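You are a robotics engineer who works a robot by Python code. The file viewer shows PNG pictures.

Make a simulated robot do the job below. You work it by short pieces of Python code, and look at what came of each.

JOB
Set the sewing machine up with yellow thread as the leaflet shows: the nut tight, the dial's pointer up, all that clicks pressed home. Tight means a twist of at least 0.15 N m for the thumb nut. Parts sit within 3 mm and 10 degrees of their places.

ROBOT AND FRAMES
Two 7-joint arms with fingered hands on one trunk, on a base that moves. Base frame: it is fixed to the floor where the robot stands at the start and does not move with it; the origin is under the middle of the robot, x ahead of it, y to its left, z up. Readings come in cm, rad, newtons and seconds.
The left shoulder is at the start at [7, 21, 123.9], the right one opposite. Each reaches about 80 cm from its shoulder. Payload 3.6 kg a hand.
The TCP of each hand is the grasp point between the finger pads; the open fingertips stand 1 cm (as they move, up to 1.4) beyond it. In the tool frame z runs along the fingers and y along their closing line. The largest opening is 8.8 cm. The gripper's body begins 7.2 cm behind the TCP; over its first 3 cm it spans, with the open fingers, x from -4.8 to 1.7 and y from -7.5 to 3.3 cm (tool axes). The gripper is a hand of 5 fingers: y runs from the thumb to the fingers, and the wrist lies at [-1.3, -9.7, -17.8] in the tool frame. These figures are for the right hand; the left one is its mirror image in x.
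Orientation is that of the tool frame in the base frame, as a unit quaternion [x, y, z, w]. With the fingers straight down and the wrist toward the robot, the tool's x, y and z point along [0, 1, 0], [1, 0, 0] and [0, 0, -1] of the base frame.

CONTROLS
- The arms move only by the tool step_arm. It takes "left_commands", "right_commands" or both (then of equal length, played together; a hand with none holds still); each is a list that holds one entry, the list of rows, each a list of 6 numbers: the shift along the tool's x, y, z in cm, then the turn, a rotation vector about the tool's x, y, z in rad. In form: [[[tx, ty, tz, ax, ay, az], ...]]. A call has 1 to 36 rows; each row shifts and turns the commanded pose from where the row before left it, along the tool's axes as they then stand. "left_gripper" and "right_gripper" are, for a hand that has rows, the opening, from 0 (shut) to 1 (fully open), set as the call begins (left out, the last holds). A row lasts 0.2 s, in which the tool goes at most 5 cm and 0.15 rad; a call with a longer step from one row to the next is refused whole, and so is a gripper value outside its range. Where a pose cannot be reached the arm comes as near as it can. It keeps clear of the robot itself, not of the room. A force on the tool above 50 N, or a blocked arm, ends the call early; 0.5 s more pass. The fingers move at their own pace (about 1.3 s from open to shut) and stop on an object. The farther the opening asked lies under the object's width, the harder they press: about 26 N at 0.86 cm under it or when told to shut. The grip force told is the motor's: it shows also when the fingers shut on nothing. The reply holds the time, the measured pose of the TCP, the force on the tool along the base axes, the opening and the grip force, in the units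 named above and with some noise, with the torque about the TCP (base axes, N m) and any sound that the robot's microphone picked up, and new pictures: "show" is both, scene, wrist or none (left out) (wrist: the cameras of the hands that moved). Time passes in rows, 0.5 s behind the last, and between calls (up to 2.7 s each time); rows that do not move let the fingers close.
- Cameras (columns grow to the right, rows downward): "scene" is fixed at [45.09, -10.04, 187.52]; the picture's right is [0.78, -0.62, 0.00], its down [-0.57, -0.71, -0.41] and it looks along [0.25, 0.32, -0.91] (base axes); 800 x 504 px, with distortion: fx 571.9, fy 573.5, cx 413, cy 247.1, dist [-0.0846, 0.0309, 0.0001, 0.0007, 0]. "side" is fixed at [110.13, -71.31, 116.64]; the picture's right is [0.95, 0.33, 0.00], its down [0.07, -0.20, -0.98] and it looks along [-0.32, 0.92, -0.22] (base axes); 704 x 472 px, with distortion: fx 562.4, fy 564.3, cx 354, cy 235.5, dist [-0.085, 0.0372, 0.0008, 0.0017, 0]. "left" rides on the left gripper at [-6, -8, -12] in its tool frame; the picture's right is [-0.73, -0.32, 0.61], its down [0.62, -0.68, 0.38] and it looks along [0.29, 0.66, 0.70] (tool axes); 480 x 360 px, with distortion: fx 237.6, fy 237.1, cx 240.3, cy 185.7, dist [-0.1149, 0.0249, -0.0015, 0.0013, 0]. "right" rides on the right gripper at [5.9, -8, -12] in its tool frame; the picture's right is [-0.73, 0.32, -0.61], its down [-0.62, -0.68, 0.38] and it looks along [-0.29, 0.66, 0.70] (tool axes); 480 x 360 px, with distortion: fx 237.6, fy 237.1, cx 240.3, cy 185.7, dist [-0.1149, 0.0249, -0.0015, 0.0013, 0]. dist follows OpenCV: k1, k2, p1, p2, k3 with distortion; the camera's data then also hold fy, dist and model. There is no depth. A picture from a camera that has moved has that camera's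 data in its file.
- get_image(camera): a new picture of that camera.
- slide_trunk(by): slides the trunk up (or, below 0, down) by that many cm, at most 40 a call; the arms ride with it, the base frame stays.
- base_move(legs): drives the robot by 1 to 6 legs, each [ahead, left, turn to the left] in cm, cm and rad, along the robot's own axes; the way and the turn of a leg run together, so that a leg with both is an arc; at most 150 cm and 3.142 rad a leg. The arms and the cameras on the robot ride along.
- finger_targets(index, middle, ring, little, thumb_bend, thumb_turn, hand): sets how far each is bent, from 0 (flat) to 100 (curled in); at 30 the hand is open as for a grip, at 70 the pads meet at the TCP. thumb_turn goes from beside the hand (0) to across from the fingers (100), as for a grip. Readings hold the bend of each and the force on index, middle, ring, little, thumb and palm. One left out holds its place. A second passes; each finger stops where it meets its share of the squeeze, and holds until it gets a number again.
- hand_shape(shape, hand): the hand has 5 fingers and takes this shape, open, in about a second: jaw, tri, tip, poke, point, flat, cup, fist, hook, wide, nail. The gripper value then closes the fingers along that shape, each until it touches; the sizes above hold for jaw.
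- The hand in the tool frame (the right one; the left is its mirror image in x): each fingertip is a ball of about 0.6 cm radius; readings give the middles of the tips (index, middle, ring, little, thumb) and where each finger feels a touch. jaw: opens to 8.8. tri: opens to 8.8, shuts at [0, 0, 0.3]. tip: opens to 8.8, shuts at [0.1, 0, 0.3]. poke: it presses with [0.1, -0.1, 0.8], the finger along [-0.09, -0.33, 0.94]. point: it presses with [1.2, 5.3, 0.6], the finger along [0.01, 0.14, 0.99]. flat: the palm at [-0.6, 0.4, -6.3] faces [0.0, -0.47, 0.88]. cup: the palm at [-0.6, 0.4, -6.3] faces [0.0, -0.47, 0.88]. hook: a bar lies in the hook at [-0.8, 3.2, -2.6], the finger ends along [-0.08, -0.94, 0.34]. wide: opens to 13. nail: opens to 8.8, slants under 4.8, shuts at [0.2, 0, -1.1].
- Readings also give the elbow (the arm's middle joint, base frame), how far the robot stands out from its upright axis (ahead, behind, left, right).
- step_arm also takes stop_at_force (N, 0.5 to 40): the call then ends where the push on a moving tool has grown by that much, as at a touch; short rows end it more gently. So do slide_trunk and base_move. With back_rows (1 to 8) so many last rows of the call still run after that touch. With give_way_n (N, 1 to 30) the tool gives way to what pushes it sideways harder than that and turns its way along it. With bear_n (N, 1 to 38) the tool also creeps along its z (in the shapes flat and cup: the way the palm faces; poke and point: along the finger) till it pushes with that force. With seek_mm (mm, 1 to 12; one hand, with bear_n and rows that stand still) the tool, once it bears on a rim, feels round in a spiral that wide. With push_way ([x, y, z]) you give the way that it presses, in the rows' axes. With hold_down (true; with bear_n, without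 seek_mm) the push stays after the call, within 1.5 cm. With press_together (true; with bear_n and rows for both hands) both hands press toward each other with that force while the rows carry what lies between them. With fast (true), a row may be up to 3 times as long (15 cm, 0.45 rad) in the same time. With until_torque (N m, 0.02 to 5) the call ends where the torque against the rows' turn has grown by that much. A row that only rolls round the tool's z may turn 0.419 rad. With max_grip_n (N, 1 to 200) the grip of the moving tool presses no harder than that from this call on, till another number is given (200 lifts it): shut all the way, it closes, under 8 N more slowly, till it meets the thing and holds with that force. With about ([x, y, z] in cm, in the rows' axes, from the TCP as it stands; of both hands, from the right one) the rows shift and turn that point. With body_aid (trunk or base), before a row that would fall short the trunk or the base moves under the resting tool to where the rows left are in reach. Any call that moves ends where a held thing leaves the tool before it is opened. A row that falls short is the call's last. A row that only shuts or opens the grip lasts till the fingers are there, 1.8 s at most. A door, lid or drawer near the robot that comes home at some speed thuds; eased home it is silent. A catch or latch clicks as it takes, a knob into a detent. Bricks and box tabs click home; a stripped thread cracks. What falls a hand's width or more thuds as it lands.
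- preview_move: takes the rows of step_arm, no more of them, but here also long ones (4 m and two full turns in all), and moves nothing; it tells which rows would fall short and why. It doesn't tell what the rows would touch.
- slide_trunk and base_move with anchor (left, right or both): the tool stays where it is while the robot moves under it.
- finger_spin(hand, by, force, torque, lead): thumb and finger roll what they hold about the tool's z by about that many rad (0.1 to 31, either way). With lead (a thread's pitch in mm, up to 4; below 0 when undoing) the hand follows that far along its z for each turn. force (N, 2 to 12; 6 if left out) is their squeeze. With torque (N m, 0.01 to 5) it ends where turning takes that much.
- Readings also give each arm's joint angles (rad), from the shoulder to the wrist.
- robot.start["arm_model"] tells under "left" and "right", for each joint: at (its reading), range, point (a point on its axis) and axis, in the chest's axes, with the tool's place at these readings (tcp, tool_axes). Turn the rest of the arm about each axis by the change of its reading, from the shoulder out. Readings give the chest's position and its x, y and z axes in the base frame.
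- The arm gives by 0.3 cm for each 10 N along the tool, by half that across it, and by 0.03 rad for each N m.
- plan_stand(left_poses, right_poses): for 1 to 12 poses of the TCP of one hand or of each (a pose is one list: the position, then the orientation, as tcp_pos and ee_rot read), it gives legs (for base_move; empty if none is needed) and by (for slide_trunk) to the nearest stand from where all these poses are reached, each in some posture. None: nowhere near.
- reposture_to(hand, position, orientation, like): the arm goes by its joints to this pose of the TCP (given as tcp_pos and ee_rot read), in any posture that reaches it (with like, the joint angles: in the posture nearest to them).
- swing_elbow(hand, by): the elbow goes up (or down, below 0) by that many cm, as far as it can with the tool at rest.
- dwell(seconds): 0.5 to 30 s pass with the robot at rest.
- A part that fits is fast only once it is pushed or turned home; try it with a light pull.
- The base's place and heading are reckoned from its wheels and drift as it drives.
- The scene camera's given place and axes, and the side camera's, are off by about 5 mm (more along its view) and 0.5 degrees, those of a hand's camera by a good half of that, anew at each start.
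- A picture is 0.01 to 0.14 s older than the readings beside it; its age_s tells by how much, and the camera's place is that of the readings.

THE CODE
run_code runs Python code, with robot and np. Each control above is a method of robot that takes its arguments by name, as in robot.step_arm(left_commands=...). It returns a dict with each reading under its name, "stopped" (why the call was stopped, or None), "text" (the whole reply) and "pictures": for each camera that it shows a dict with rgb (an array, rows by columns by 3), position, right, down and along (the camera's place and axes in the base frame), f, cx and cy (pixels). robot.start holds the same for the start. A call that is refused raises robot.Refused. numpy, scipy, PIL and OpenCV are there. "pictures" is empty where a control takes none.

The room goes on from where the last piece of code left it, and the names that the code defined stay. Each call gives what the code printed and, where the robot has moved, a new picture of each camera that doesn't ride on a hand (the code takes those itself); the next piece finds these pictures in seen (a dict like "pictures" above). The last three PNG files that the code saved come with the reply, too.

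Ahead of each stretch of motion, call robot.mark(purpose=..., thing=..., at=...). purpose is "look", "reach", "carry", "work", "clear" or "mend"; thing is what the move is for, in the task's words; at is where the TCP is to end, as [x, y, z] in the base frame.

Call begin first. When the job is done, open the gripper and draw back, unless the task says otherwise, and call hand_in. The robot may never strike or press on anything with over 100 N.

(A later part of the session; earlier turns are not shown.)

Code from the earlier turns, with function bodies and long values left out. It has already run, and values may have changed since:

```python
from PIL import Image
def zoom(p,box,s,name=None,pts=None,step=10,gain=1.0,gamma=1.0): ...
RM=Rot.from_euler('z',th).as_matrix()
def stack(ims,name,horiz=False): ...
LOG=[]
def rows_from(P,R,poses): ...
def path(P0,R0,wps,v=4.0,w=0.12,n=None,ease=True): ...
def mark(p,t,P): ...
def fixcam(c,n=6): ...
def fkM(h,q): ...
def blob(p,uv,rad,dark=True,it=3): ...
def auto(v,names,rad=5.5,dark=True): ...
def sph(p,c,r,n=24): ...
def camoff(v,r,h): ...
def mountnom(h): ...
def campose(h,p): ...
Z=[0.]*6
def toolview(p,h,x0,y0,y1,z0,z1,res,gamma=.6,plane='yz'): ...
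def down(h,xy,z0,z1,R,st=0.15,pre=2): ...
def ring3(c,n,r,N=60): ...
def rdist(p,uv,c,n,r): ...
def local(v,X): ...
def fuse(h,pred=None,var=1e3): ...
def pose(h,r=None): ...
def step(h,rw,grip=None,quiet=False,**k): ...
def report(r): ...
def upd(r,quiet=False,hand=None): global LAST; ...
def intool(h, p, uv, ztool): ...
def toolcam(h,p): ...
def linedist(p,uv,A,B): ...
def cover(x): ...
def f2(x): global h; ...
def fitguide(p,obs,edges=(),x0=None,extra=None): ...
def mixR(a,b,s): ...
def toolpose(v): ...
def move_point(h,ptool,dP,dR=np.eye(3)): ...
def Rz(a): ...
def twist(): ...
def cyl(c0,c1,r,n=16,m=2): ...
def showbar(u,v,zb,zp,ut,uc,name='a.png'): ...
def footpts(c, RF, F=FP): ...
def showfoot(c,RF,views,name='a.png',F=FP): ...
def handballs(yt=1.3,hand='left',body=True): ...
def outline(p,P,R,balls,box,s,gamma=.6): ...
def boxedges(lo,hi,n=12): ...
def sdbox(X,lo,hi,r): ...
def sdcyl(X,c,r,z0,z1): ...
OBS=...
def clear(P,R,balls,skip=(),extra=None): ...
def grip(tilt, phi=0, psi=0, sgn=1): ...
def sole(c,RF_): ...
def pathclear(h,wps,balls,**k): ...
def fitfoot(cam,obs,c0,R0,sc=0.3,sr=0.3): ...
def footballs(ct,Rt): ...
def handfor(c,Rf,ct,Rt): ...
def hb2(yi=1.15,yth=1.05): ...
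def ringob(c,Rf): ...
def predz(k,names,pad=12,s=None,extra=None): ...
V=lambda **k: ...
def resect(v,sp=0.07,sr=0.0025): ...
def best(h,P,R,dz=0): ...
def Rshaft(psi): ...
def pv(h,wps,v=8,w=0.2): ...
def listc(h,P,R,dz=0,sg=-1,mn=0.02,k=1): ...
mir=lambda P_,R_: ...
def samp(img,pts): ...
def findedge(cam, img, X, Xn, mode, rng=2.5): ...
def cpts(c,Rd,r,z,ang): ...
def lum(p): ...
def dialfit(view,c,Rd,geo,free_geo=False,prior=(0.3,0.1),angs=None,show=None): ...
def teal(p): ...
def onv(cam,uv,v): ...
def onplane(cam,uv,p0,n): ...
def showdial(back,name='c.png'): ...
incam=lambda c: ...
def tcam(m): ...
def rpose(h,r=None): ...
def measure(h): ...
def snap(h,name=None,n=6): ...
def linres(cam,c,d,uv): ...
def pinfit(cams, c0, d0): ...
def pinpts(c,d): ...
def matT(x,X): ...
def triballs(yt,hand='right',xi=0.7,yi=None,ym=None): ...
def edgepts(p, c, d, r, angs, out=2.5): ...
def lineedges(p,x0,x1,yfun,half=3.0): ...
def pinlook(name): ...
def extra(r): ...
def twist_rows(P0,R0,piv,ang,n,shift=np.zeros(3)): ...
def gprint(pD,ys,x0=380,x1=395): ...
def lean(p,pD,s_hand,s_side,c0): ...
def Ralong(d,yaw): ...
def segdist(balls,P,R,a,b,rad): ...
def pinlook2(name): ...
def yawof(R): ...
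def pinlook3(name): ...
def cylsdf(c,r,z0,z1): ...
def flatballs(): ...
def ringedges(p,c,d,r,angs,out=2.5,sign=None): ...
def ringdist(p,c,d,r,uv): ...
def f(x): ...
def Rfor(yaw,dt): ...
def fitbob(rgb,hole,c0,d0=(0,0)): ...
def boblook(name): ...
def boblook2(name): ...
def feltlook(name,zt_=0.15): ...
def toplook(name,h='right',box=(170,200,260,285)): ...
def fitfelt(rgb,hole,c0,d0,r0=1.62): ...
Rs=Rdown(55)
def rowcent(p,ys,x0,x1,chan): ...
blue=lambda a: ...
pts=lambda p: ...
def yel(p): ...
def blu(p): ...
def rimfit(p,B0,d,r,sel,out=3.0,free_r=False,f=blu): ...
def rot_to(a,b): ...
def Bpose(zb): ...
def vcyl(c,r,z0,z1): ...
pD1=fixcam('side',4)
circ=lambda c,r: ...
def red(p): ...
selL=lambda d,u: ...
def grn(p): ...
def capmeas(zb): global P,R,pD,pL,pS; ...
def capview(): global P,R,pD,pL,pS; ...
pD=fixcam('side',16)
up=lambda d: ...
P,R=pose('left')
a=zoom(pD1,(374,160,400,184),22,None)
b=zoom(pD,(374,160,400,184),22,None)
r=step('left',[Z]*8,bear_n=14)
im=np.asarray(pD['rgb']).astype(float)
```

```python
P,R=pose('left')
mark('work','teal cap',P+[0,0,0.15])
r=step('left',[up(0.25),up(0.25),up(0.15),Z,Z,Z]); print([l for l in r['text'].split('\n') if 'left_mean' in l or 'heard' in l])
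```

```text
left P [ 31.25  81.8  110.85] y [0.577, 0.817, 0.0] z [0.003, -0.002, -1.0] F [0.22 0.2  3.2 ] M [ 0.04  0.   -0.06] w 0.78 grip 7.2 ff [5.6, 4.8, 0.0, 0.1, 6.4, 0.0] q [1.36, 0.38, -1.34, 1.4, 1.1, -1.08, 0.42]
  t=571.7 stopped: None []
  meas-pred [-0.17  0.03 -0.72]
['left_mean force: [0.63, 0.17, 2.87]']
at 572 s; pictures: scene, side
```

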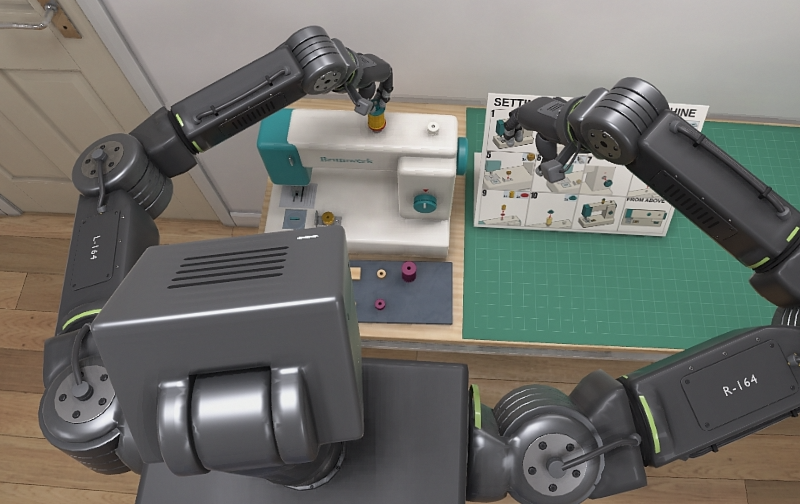

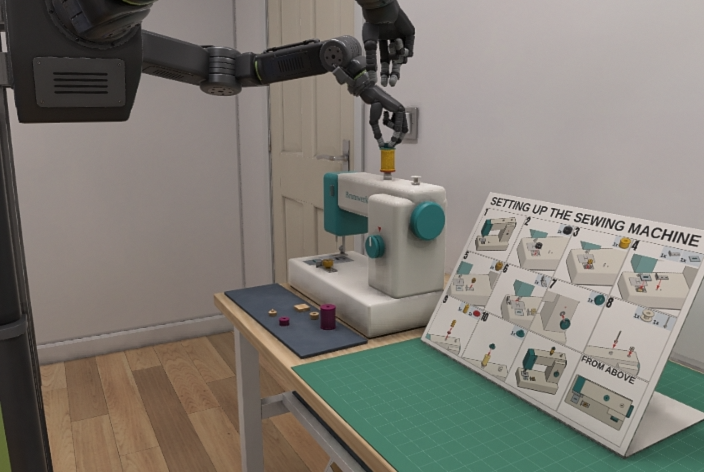

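```python
r=step('left',[up(0.1),up(0.07),up(0.04),Z,Z,Z,Z]); print([l for l in r['text'].split('\n') if 'left_mean' in l or 'heard' in l])
capview()
im=np.asarray(pD['rgb']).astype(float)
for y in list(range(139,152))+list(range(168,178)): print(y,im[y,384].round(),im[y,387].round())
```

```text
left P [ 31.26  81.82 110.97] y [0.577, 0.817, -0.0] z [0.003, -0.003, -1.0] F [ 0.21 -0.08  1.  ] M [ 0.04 -0.04 -0.05] w 0.77 grip 6.7 ff [4.9, 3.5, 0.1, 0.0, 6.4, 0.0] q [1.36, 0.38, -1.34, 1.4, 1.1, -1.08, 0.42]
  t=573.2 stopped: None []
  meas-pred [ 0.    0.03 -0.16]
['left_mean force: [0.53, 0.37, -0.13]']
139 [158. 152. 151.] [159. 152. 151.]
140 [146. 141. 140.] [157. 150. 148.]
141 [128. 125. 124.] [121. 116. 113.]
142 [100. 100.  99.] [94. 95. 92.]
143 [55. 60. 59.] [41. 48. 47.]
144 [42. 49. 49.] [22. 35. 34.]
145 [27. 38. 38.] [19. 35. 35.]
146 [19. 32. 32.] [10. 30. 30.]
147 [23. 40. 37.] [ 8. 31. 29.]
148 [50. 65. 52.] [42. 62. 52.]
149 [80. 80. 47.] [77. 82. 51.]
150 [120. 101.  44.] [116. 100.  42.]
151 [119.  90.  22.] [140. 110.  37.]
168 [124.  89.  13.] [132.  97.  22.]
169 [154. 115.  41.] [137.  96.  25.]
170 [124.  79.  24.] [134.  85.  32.]
171 [84. 41. 14.] [96. 48. 21.]
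172 [98. 69. 59.] [73. 40. 30.]
173 [102.  87.  81.] [68. 51. 45.]
174 [109. 100.  94.] [83. 74. 68.]
175 [112. 104.  99.] [99. 92. 87.]
176 [120. 112. 108.] [129. 122. 118.]
177 [112. 104. 101.] [119. 113. 109.]
at 573 s; pictures: scene, side, b.png
```

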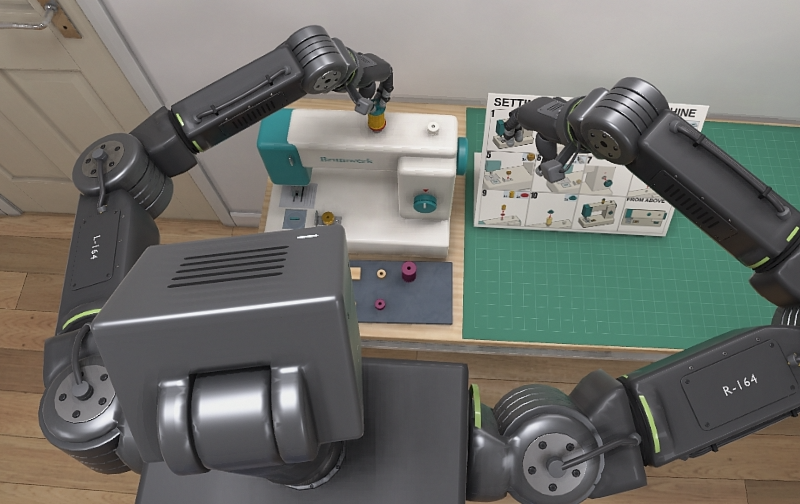

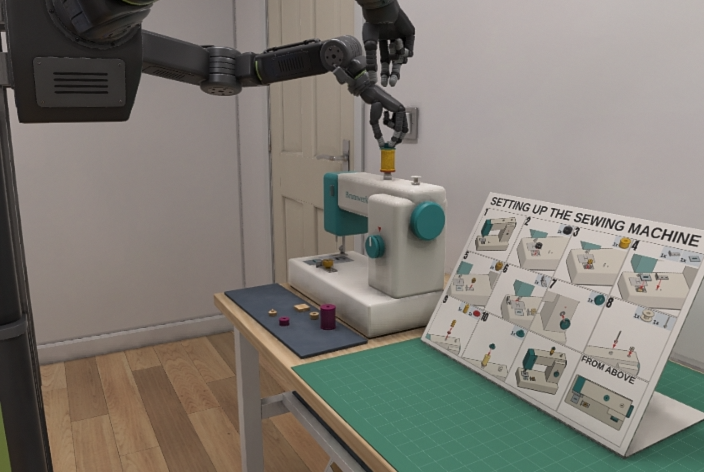

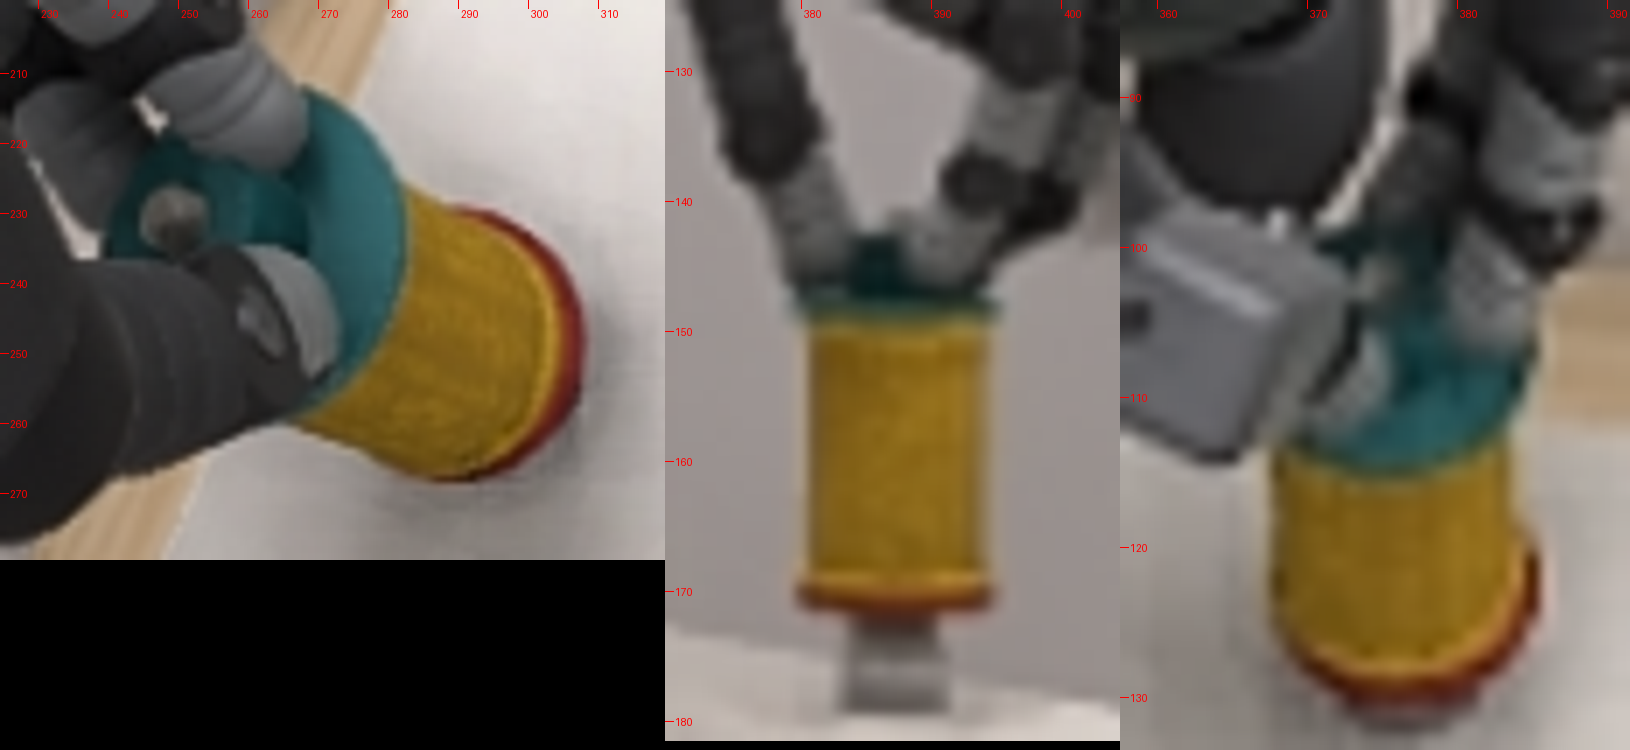

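```python
r=step('left',[up(0.06),up(0.04),Z,Z,Z,Z]); print([l for l in r['text'].split('\n') if 'left_mean' in l or 'heard' in l])
capview()
im=np.asarray(pD['rgb']).astype(float)
for y in list(range(139,152))+list(range(168,178)): print(y,im[y,384].round(),im[y,387].round())
```

```text
left P [ 31.25  81.8  111.08] y [0.577, 0.817, -0.001] z [0.002, -0.003, -1.0] F [ 0.57  1.17 -1.9 ] M [0. 0. 0.] w 0.82 grip 7.1 ff [4.5, 3.7, 0.1, 0.0, 5.9, 0.0] q [1.36, 0.38, -1.34, 1.41, 1.1, -1.09, 0.42]
  t=574.5 stopped: None []
  meas-pred [-0.   -0.04  0.01]
['left_mean force: [0.42, 0.9, -1.79]']
139 [158. 152. 150.] [159. 151. 150.]
140 [147. 141. 140.] [158. 151. 148.]
141 [128. 124. 123.] [132. 127. 124.]
142 [100.  99.  98.] [107. 106. 104.]
143 [55. 58. 58.] [43. 48. 47.]
144 [41. 48. 47.] [27. 38. 38.]
145 [26. 35. 35.] [24. 38. 39.]
146 [19. 32. 32.] [14. 32. 32.]
147 [23. 40. 38.] [10. 32. 31.]
148 [54. 69. 58.] [46. 66. 55.]
149 [76. 78. 45.] [79. 83. 50.]
150 [115.  97.  40.] [119. 102.  42.]
151 [128.  98.  28.] [143. 113.  38.]
168 [123.  88.  14.] [130.  95.  20.]
169 [144. 104.  32.] [139.  98.  27.]
170 [124.  79.  26.] [134.  85.  32.]
171 [85. 42. 15.] [97. 49. 21.]
172 [97. 67. 57.] [74. 41. 30.]
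173 [101.  84.  78.] [68. 51. 45.]
174 [108.  98.  92.] [83. 74. 68.]
175 [113. 105.  99.] [99. 92. 87.]
176 [121. 114. 110.] [130. 122. 118.]
177 [113. 106. 102.] [120. 112. 108.]
at 575 s; pictures: scene, side, b.png
```

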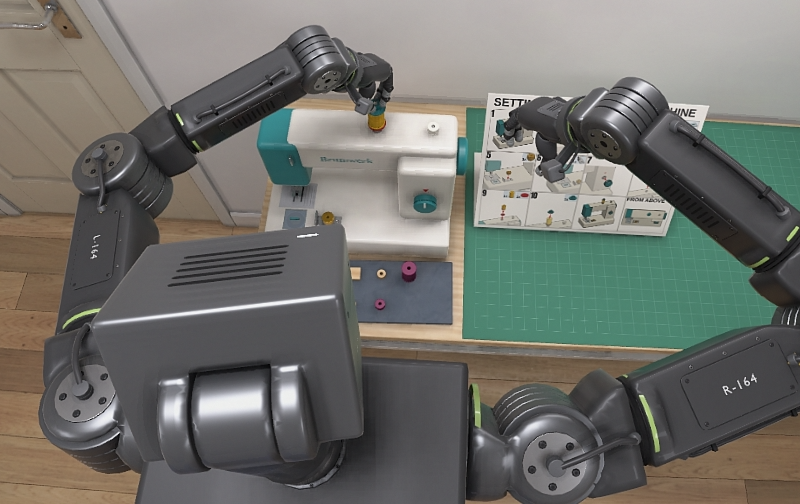

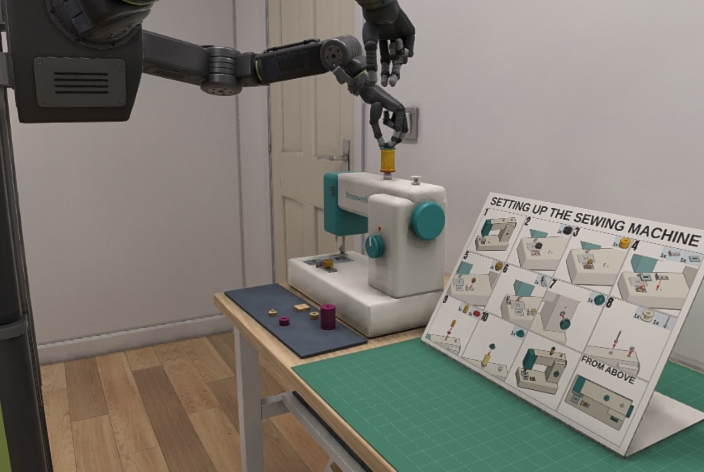

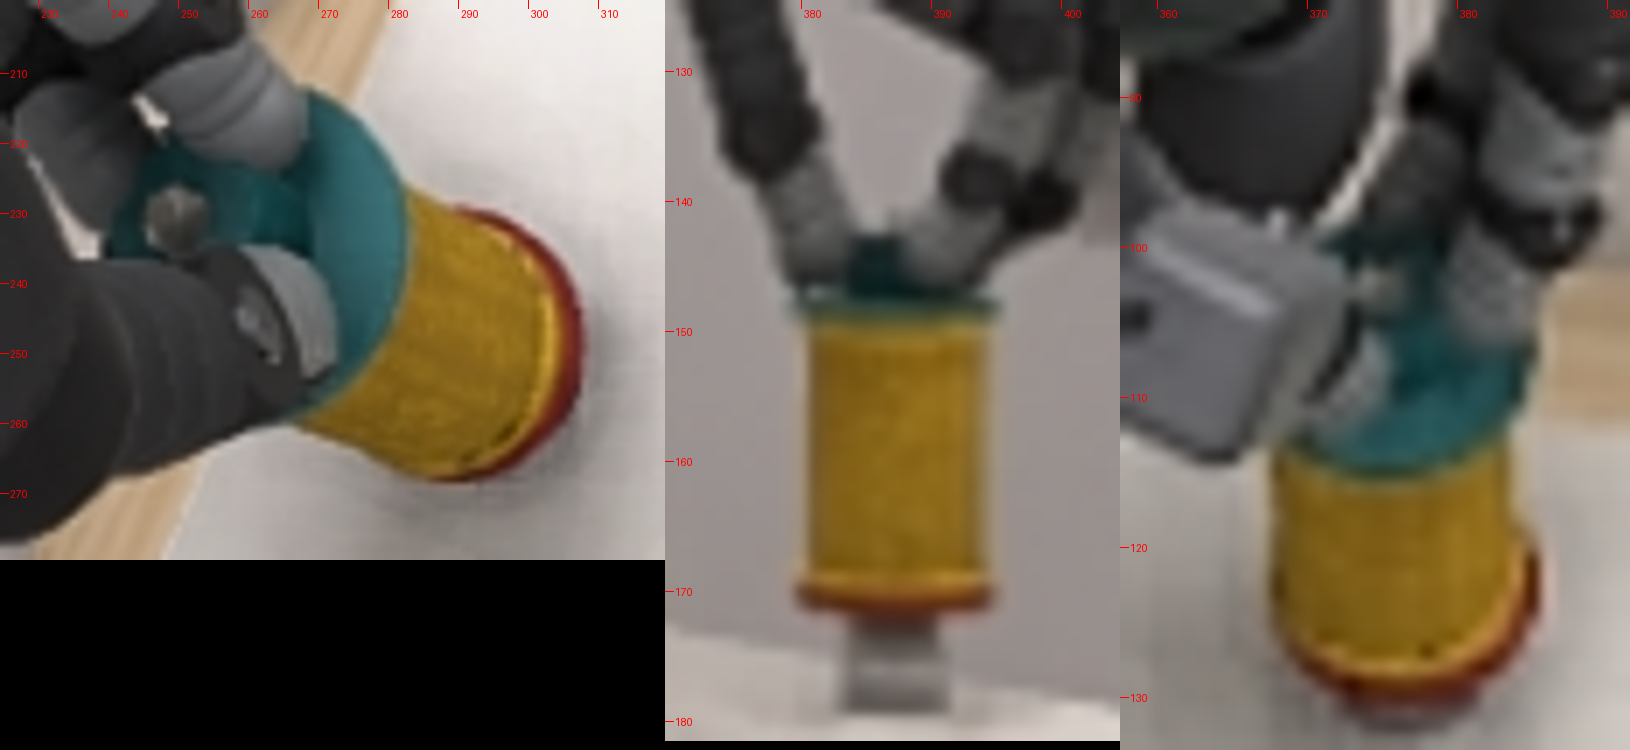

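```python
def line(l,h):
    P_=RM.T@np.array(l[h+'_tcp_pos']); F=RM.T@np.array(l[h+'_wrist_force']); m=l.get(h+'_mean force') or l.get(h+'_mean_force')
    return '%6.1f %s P %s F %s mean %s w %.2f g %.1f %s %s %s'%(l['clock'],h[0],P_.round(2),F.round(1),None if m is None else (RM.T@np.array(m)).round(1),l[h+'_width'],l[h+'_finger_force'],l.get(h+'_shape'),l.get('heard',''),(l['stopped'] or '')[:60])
for l in LOG:
    if l['clock']<262: print(line(l,'left'))
```

```text
3.6 l P [ -6.04  60.03 122.68] F [1.1 0.3 0.9] mean None w 8.67 g 0.0 tri  
   5.2 l P [ -5.94  60.06 130.53] F [-0.2 -0.8 -0.4] mean None w 8.67 g 0.1 tri  
   7.9 l P [17.92 60.   92.95] F [-0.3 -0.7 -0.2] mean None w 8.67 g 0.0 tri  
  11.1 l P [36.78 56.79 80.59] F [0.2 0.3 0.8] mean None w 4.81 g 0.1 tri  
  12.6 l P [36.7  56.89 77.95] F [-0.4 -0.3 -0.2] mean None w 4.81 g 0.0 tri  
  14.5 l P [36.72 56.88 77.95] F [-0.3  0.4 -0.4] mean [ 0.2 -0.1  0. ] w 2.98 g 6.0 tri  
  18.0 l P [13.59 72.67 85.68] F [ 0.5  0.3 -0.1] mean None w 2.89 g 8.0 tri  
  20.7 l P [13.84 73.31 83.93] F [0.5 0.7 0.1] mean None w 2.88 g 8.3 tri  stopped in row 11 (left hand): the force on the tool changed
  22.5 l P [13.81 73.28 83.96] F [-0.4 -0.3 -0.2] mean None w 4.06 g 0.0 tri  
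  23.5 l P [13.56 72.78 84.92] F [ 0.  -1.8 -1.6] mean None w 4.03 g 0.0 tri  
  26.8 l P [13.6  73.28 83.52] F [-0.4  0.4  0.2] mean None w 1.40 g 0.1 tri  stopped in row 14 (left hand): the force on the tool changed
  28.1 l P [13.81 73.28 83.47] F [-0.  -1.3 11.5] mean [-0.6 -1.3  9.8] w 1.44 g 0.1 tri  
  30.6 l P [22.42 54.95 79.85] F [-0.9 -0.3 -0.4] mean None w 3.33 g 0.1 tri  
  32.0 l P [22.3  55.39 77.82] F [-0.6 -0.1 -0.2] mean None w 3.33 g 0.1 tri  
  33.5 l P [22.29 55.39 77.81] F [-0.2  0.9  0.2] mean [ 0.1 -0.1  0. ] w 1.43 g 3.4 tri  
  36.4 l P [13.46 73.14 84.58] F [-0.3  0.2  0.4] mean None w 1.27 g 3.5 tri  
  38.6 l P [13.44 73.41 83.53] F [ 0.3 -0.9  0.5] mean None w 1.44 g 3.8 tri  
  40.5 l P [13.58 73.48 83.63] F [ 0.7 -1.8  3.8] mean None w 2.73 g 0.1 tri  
  42.8 l P [25.99 62.47 84.94] F [ 1.  -0.8  0.4] mean None w 2.67 g 0.0 tri  
  43.6 l P [26.   62.47 84.94] F [-0.5  0.3  0.5] mean None w 7.90 g 0.1 nail  
  45.7 l P [27.08 63.21 79.66] F [-0.1 -0.3 -0.4] mean None w 1.62 g 0.2 nail  
  47.0 l P [26.86 63.48 77.69] F [-0.   0.4 -0.2] mean None w 1.09 g 0.1 nail  
  48.6 l P [27.01 63.47 77.41] F [-0.3  0.2  2.1] mean [0.1 0.1 1.1] w 1.21 g 0.0 nail  
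  50.3 l P [27.01 63.46 77.39] F [ 0.6 -0.5  1.9] mean [-0.3  0.6  2.6] w 0.17 g 5.8 nail  
  51.7 l P [26.74 63.43 79.44] F [-0.9  0.1  0. ] mean None w 0.10 g 6.5 nail  
  55.2 l P [13.42 73.37 83.44] F [-0.4  0.9 -0.5] mean None w 0.10 g 5.9 nail  
  58.3 l P [13.51 73.53 82.5 ] F [-2.5  0.2 -0.4] mean None w 0.11 g 6.1 nail snap stopped in row 13 (left hand): the force on the tool changed
  59.5 l P [13.44 73.49 82.36] F [-3.8 -0.8 10.1] mean [-2.8 -0.8  7.2] w 0.33 g 5.3 nail  
  61.0 l P [13.46 73.54 82.64] F [-1.2  2.   1. ] mean [-2.4  0.9  1.5] w 0.11 g 6.0 nail  
  62.1 l P [13.46 73.54 82.69] F [-2.4 -0.4 -1.5] mean [-1.5  0.2 -1.2] w 0.09 g 6.1 nail  
  63.7 l P [13.64 73.43 82.69] F [-0.2 -0.7  0.5] mean [-0.5  0.1 -0.4] w 1.76 g 0.0 nail  
  68.8 l P [43.06 60.6  78.57] F [0.6 0.2 0.6] mean None w 3.16 g 0.1 nail  
  70.2 l P [42.93 60.66 76.52] F [-0.1 -0.8  0.2] mean None w 3.16 g 0.1 nail  
  71.8 l P [42.86 60.73 76.39] F [0.1 1.1 4.6] mean [0.1 0.1 1.7] w 3.22 g 0.0 nail  
  73.5 l P [42.94 60.71 76.48] F [1.1 1.  3.1] mean [ 0.7 -0.1  3.5] w 1.70 g 4.8 nail  
  74.8 l P [43.01 60.58 78.38] F [-0.8 -0.3 -1. ] mean None w 1.56 g 6.9 nail  
  79.5 l P [19.6  73.07 86.46] F [-0.1 -0.2  0.2] mean None w 1.59 g 7.6 nail  
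  81.7 l P [20.06 73.2  84.39] F [-0.5  0.3 -0.2] mean None w 1.59 g 6.6 nail  
  85.7 l P [20.08 73.26 82.76] F [-0.7 -0.5 -0.1] mean None w 1.63 g 6.9 nail  stopped in row 17 (left hand): the force on the tool changed
  87.3 l P [20.22 73.23 82.74] F [ 0.9 -0.7  3.5] mean [-0.1 -0.1  1.2] w 3.03 g 0.1 nail  
  90.2 l P [13.36 57.52 85.64] F [ 0.1  0.8 -0.5] mean None w 2.98 g 0.1 nail  
  91.1 l P [13.35 57.51 85.65] F [-0.8  0.3  0.1] mean None w 7.58 g 0.1 tip  
  92.8 l P [12.56 56.39 80.84] F [0.1 0.1 0. ] mean None w 3.82 g 0.1 tip  
  94.5 l P [12.53 56.44 78.44] F [-0.2 -0.2  0.4] mean None w 3.82 g 0.0 tip  
  96.0 l P [12.53 56.45 78.42] F [0.2 0.4 0.2] mean [ 0.1 -0.1 -0. ] w 2.03 g 5.8 tip  
  97.2 l P [12.78 56.5  80.28] F [-0.1  0.3 -1.2] mean None w 1.96 g 6.6 tip  
  99.9 l P [20.94 72.97 87.34] F [-0.7 -0.3  0. ] mean None w 1.96 g 6.3 tip  
 104.1 l P [20.76 73.14 85.08] F [-0.1  0.7  0.9] mean None w 1.95 g 6.1 tip  
 105.0 l P [20.77 73.15 85.03] F [ 0.  -0.9  2.1] mean [-0.3  0.2  1.9] w 1.97 g 6.1 tip  
 144.9 l P [20.76 73.19 84.87] F [-0.5  0.3 -0.2] mean None w 2.79 g 0.2 tip  
 207.1 l P [20.74 73.38 84.91] F [ 0.5 -0.4 -0.2] mean [ 1.4 -0.6 -0.2] w 2.53 g 0.1 tip  the twist at the wrist rose to the torque asked for
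 209.0 l P [20.65 73.11 84.82] F [-0.2  0.4 -0.5] mean None w 3.49 g 0.0 tip  
 210.7 l P [20.69 73.1  84.98] F [1.2 3.6 0.3] mean [0.1 1.6 0.2] w 1.47 g 19.9 tip  
 214.3 l P [20.68 73.13 84.97] F [-1.5  3.6  0.9] mean None w 1.43 g 20.3 tip  
 215.3 l P [20.66 73.13 84.98] F [-1.5  3.8 -0.3] mean None w 1.43 g 19.9 tip  
 215.8 l P [20.68 73.13 84.98] F [-1.   2.9  0.1] mean [-1.4  3.8 -0.1] w 1.42 g 20.2 tip  
 216.3 l P [20.71 73.11 84.98] F [-0.5  3.6  0.1] mean [-0.3  3.6 -0.4] w 1.43 g 19.6 tip  
 216.8 l P [20.72 73.1  84.98] F [1.5 2.1 0. ] mean [-0.   2.8 -0.2] w 1.43 g 20.3 tip  
 217.7 l P [20.68 73.13 84.86] F [ 1.1  0.  -0.1] mean None w 1.95 g 0.2 tip  
 219.9 l P [17.87 64.48 87.93] F [ 0.3  0.1 -0.2] mean None w 3.57 g 0.1 tip  
 221.1 l P [17.69 64.48 83.  ] F [-0.4 -0.2 -0.5] mean None w 3.57 g 0.1 tip  
 222.8 l P [17.83 65.06 78.66] F [1.  0.2 0.4] mean None w 2.35 g 0.0 tip  
 224.3 l P [18.01 65.2  78.58] F [0.3 0.3 0.2] mean [0.1 0.1 0.2] w 1.10 g 5.9 tip  
 227.0 l P [10.21 73.25 85.69] F [0.3 1.  0. ] mean None w 1.10 g 6.2 tip  
 229.5 l P [ 9.89 73.13 84.67] F [0.2 0.3 0.6] mean None w 1.10 g 6.2 tip  stopped in row 9 (left hand): the force on the tool changed 
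 231.2 l P [ 9.88 73.12 84.68] F [1.1 1.1 1.1] mean [0.2 0.2 0.8] w 2.86 g 0.0 tip  
 234.7 l P [ 8.   72.68 85.6 ] F [-0.2  1.   0.5] mean None w 2.68 g 0.1 tip  
 236.3 l P [ 9.38 72.55 84.61] F [-0.5  0.6 -0.4] mean None w 2.68 g 0.1 tip  
 238.0 l P [ 9.38 72.57 84.62] F [ 0.1 -0.4  0.3] mean [ 0.  -0.  -0.2] w 1.10 g 3.9 tip  
 240.3 l P [11.04 80.86 85.37] F [-0.5 -0.   0.6] mean None w 0.97 g 4.1 tip  
 241.2 l P [11.59 80.97 84.98] F [-0.8  0.2 -0.3] mean None w 0.97 g 3.5 tip  
 243.8 l P [12.29 81.03 84.99] F [-0.8 -0.2 -1.2] mean None w 1.11 g 4.4 tip snap stopped in row 10 (left hand): the force on the tool changed
 245.4 l P [12.66 81.02 84.93] F [-3.  -0.7 -3.1] mean [-2.4 -1.2 -1.7] w 1.10 g 8.3 tip  
 246.7 l P [12.31 80.92 85.06] F [ 3.3 -1.  -5.8] mean [ 3.5 -1.  -5.9] w 1.07 g 7.5 tip  
 249.2 l P [12.31 80.89 85.03] F [-0.3 -0.7 -0.1] mean [ 0.5  0.1 -0.7] w 2.14 g 0.0 tip  
 251.1 l P [ 1.03 77.01 89.09] F [-0.1  0.1  1.4] mean None w 2.14 g 0.0 tip  
 252.4 l P [ 0.92 76.96 94.  ] F [0.  0.3 0.6] mean None w 2.14 g 0.0 tip  
 256.6 l P [ 0.89 76.95 94.04] F [-0.2 -0.5 -1.1] mean None w 2.14 g 0.2 tip  
 257.5 l P [ 0.91 76.95 94.04] F [-0.2 -0.5  1.1] mean None w 2.14 g 0.0 tip  
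 259.6 l P [ 0.91 76.95 94.05] F [ 0.  -0.5 -0.2] mean None w 2.14 g 0.1 tip  
 261.1 l P [ 0.91 76.95 94.04] F [ 0.8 -0.4 -0.8] mean [-0.1 -0.1  0.1] w 2.14 g 0.1 tip
at 575 s; pictures: none, as the robot has not moved
```

```python
P,R=pose('left')
E=np.array([14.0,64.0,120.0])
OBS['capm']=vcyl((31.03,81.95),1.7,109.6,111.3); OBS.pop('cap',None)
wps=[(P+[0,0,1.5],Rs),(P+[-0.5,-0.5,5],Rs),(np.array([24,74.5,119.0]),Rs),(E,Rs)]
pathclear('left',wps,triballs(4.9,'left'))
ps=path(P,R,wps,v=3.5); rows=[Z]*3+rows_from(P,R,ps)
t=robot.preview_move(left_commands=[rows])['text'].split('\n')[0]; print(t)
if 'every row' in t:
    mark('clear','teal cap',E)
    r=step('left',rows,grip=1.0); print([l for l in r['text'].split('\n') if 'heard' in l])
    pL=snap('left','L58'); pD=fixcam('side',16); pS=fixcam('scene',16)
    Image.fromarray(np.asarray(pL['rgb']).astype(np.uint8)).resize((960,720),Image.BICUBIC).save('a.png')
    zoom(pS,(250,85,480,330),6,'b.png',step=20)
    zoom(pD,(280,125,460,340),7,'c.png',step=20)
    im=np.asarray(pD['rgb']).astype(float)
    for y in list(range(139,152))+list(range(168,178)): print(y,im[y,384].round(),im[y,387].round())
```

```text
min clearance 2.55 capm at [ 31.25  81.8  111.57] step 0 of 60
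every row is in reach
left P [ 14.01  63.94 120.01] y [0.576, 0.817, 0.003] z [0.001, 0.002, -1.0] F [ 0.06 -0.22 -0.2 ] M [ 0.03 -0.01  0.  ] w 8.08 grip 0.0 ff [0.0, 0.0, 0.1, 0.1, 0.0, 0.0] q [1.43, 1.18, -1.19, 2.28, 1.39, -1.22, 0.51]
  t=582.7 stopped: None []
  meas-pred [ 0.01 -0.06  0.01]
[]
139 [162. 154. 152.] [161. 153. 150.]
140 [161. 154. 152.] [171. 164. 160.]
141 [158. 156. 154.] [189. 186. 182.]
142 [149. 156. 155.] [174. 184. 181.]
143 [78. 94. 94.] [69. 97. 96.]
144 [64. 86. 86.] [33. 75. 75.]
145 [64. 88. 88.] [34. 79. 81.]
146 [58. 86. 86.] [23. 69. 70.]
147 [46. 79. 78.] [21. 66. 66.]
148 [ 77. 105.  95.] [ 68. 104.  95.]
149 [76. 84. 52.] [73. 85. 54.]
150 [120. 103.  47.] [114.  99.  42.]
151 [124.  95.  26.] [141. 111.  38.]
168 [134.  97.  15.] [139. 102.  20.]
169 [175. 132.  52.] [165. 122.  44.]
170 [136.  87.  29.] [141.  90.  32.]
171 [91. 44. 16.] [99. 50. 20.]
172 [100.  69.  58.] [76. 42. 30.]
173 [103.  87.  80.] [70. 53. 46.]
174 [111. 101.  95.] [86. 76. 70.]
175 [116. 108. 102.] [102.  95.  89.]
176 [126. 119. 114.] [133. 126. 121.]
177 [118. 111. 106.] [123. 116. 112.]
at 591 s; pictures: scene, side, a.png, b.png, c.png
```

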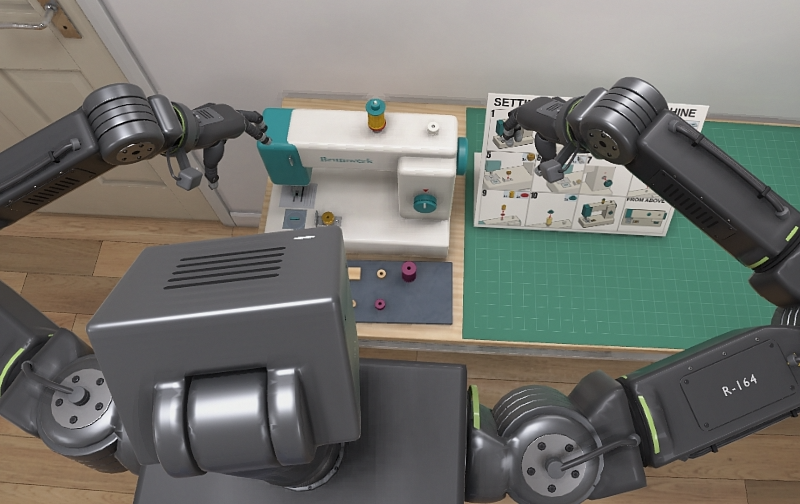

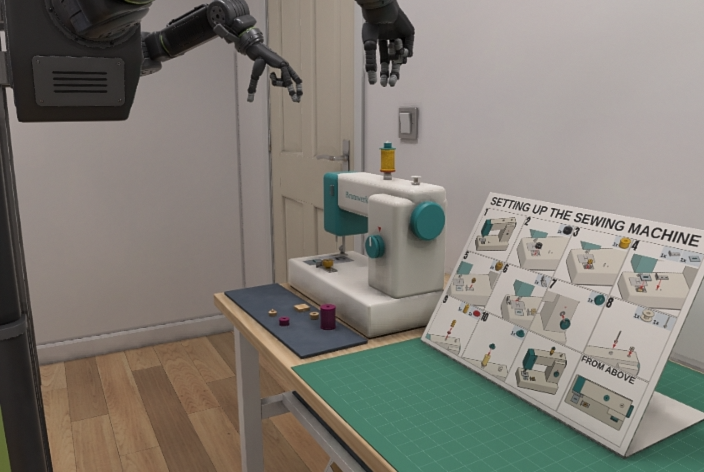

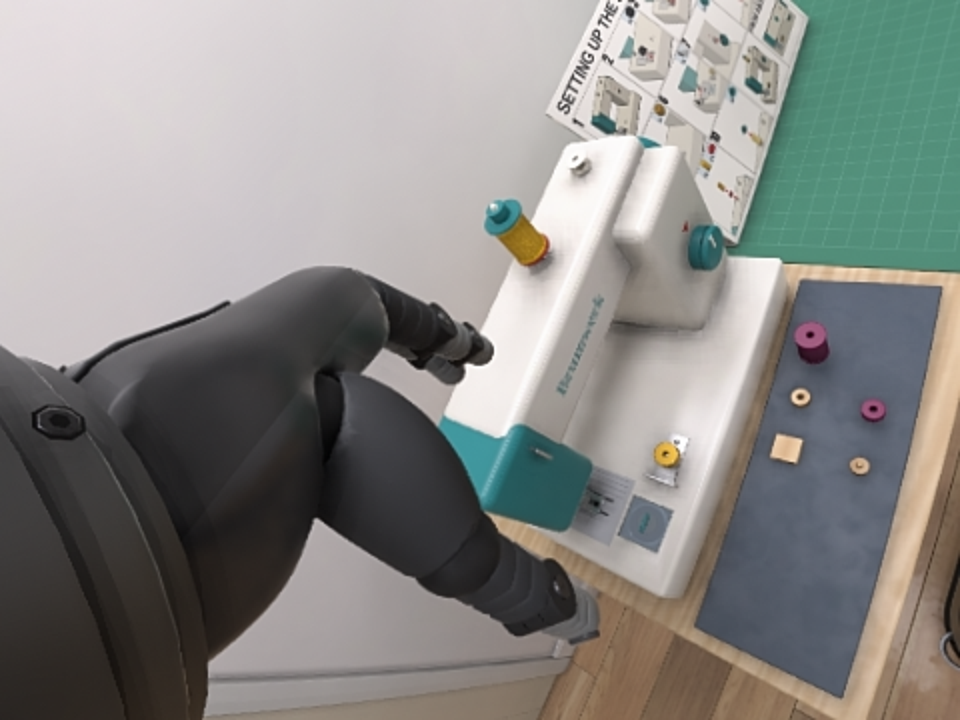

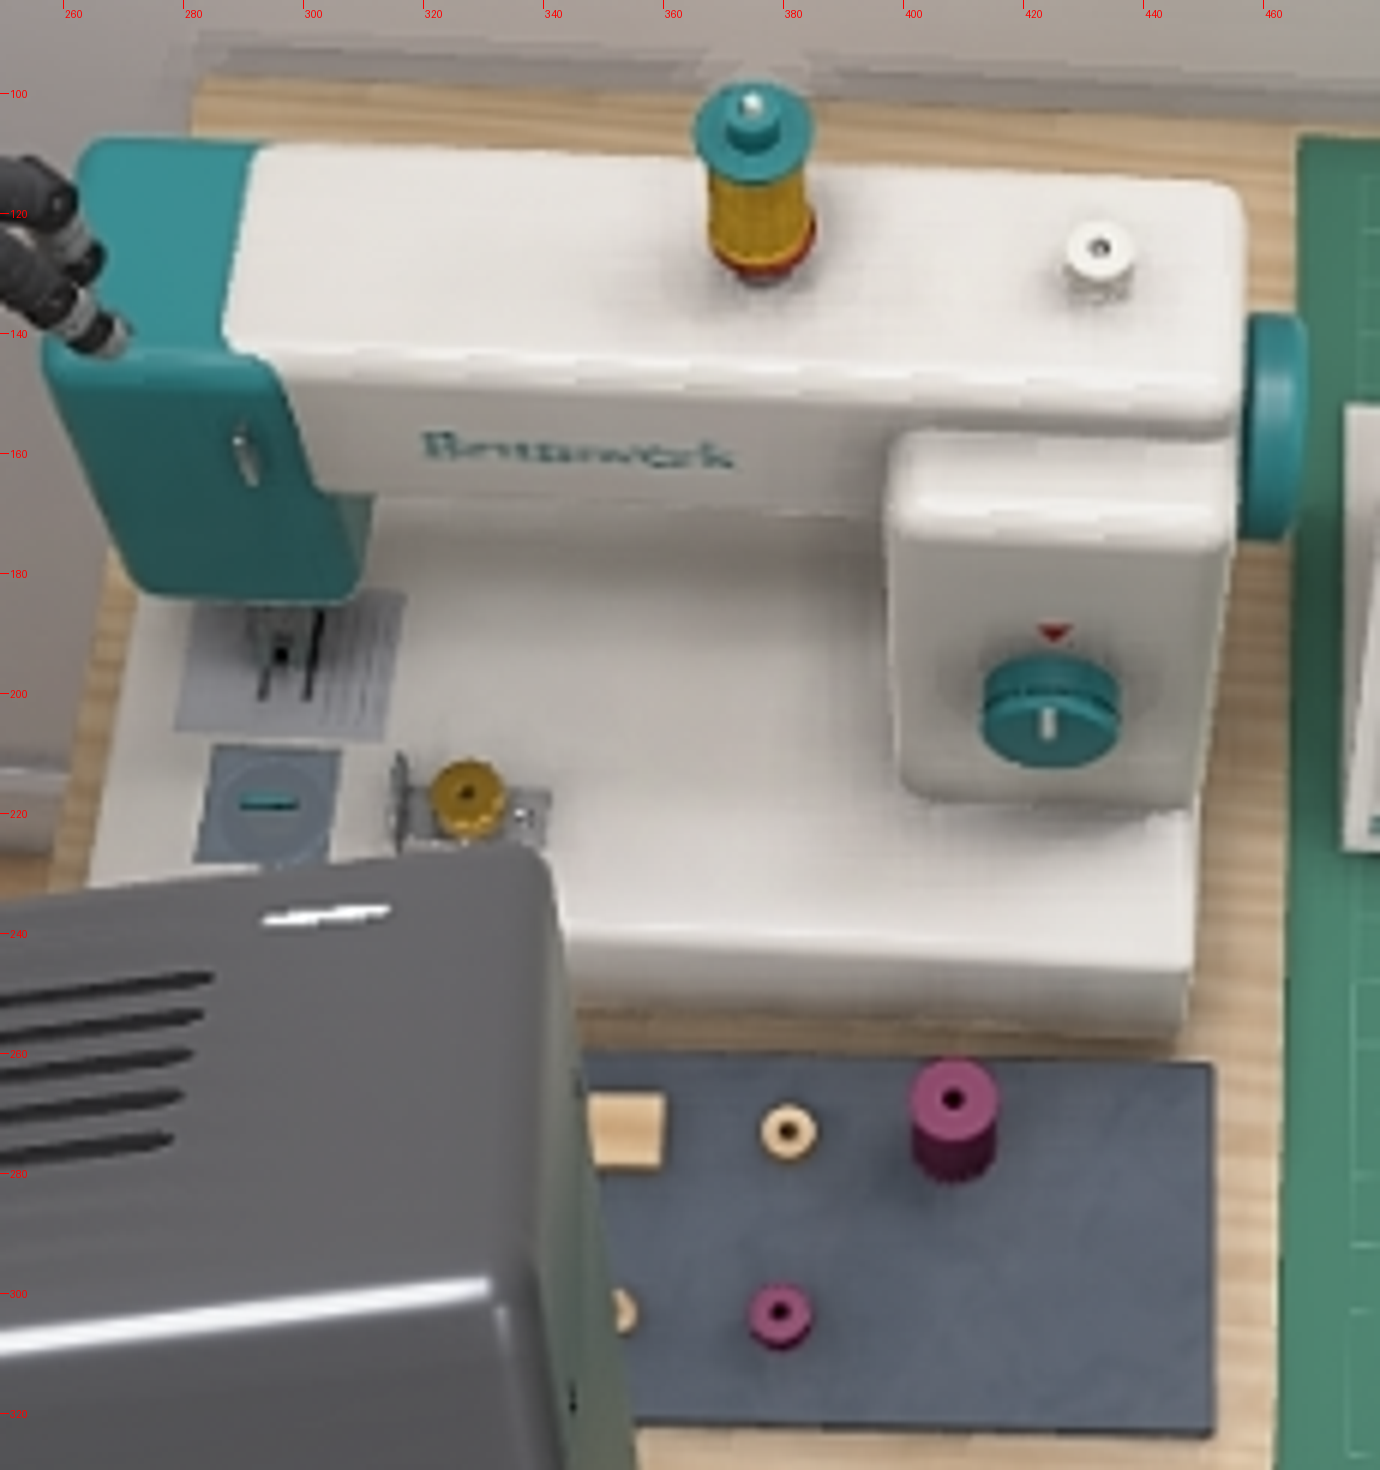

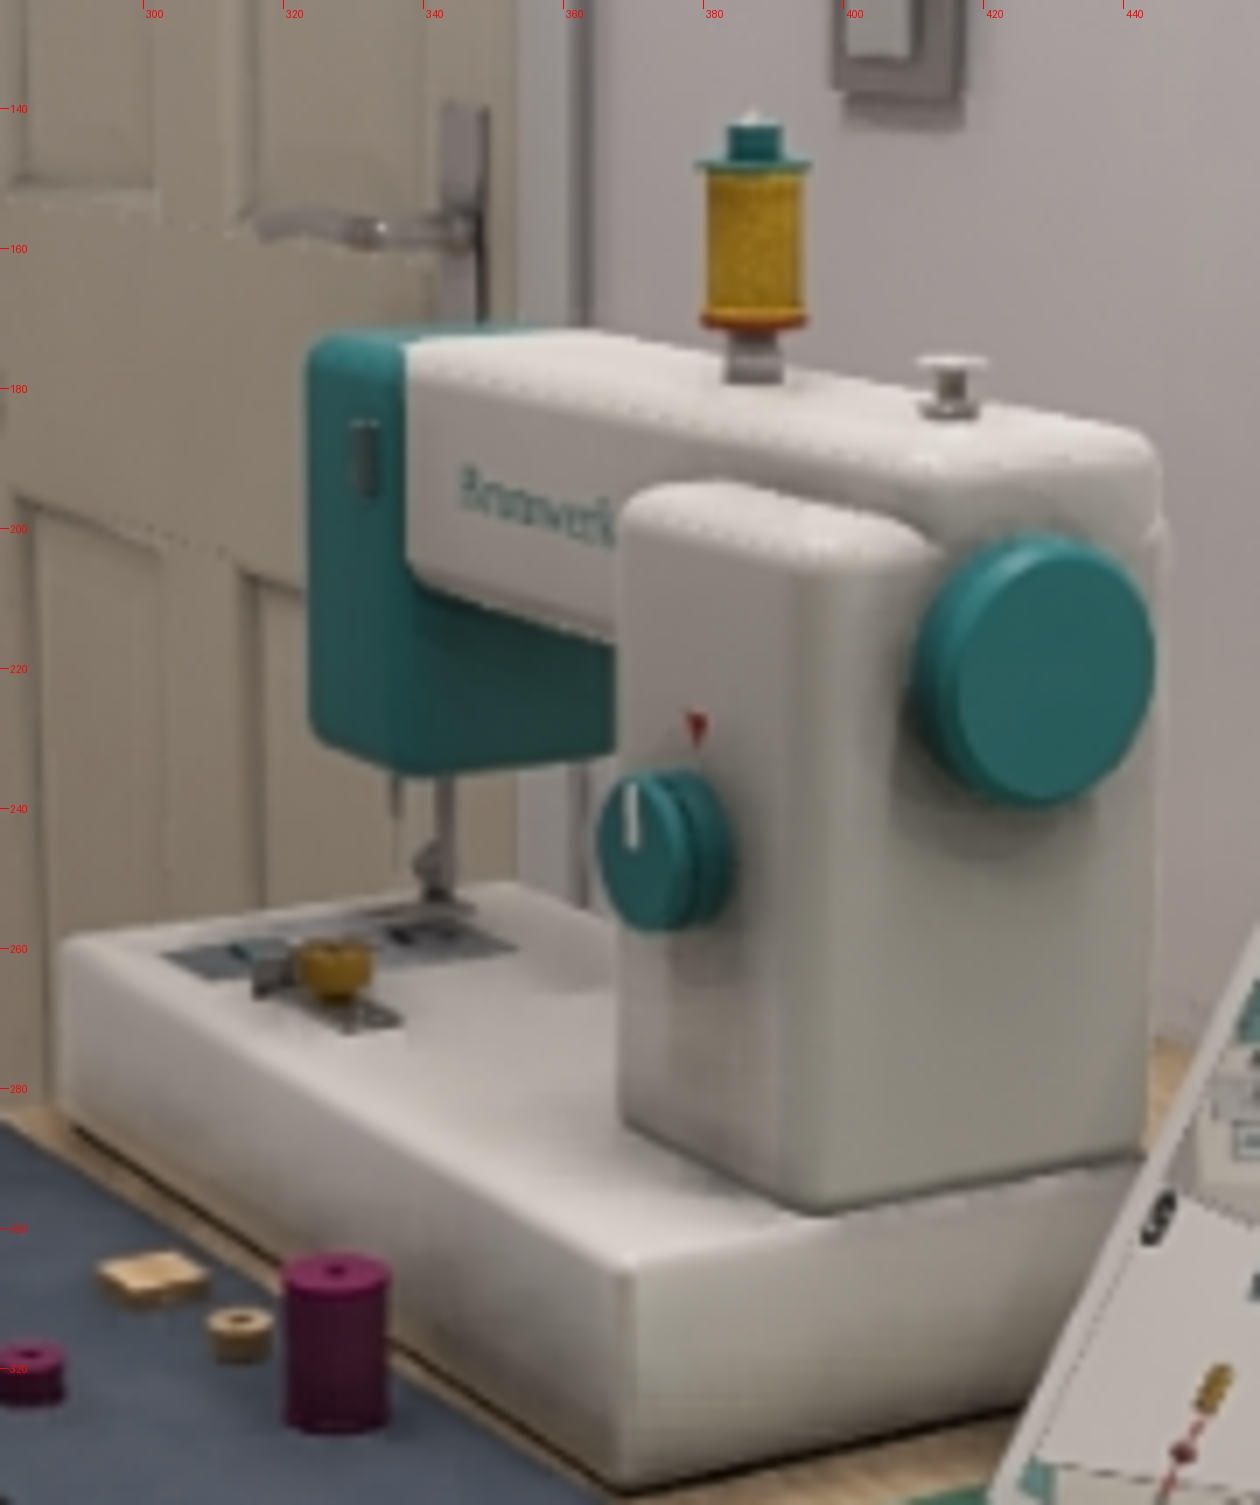

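Request:
hand_in()

```text
Handed in.
```

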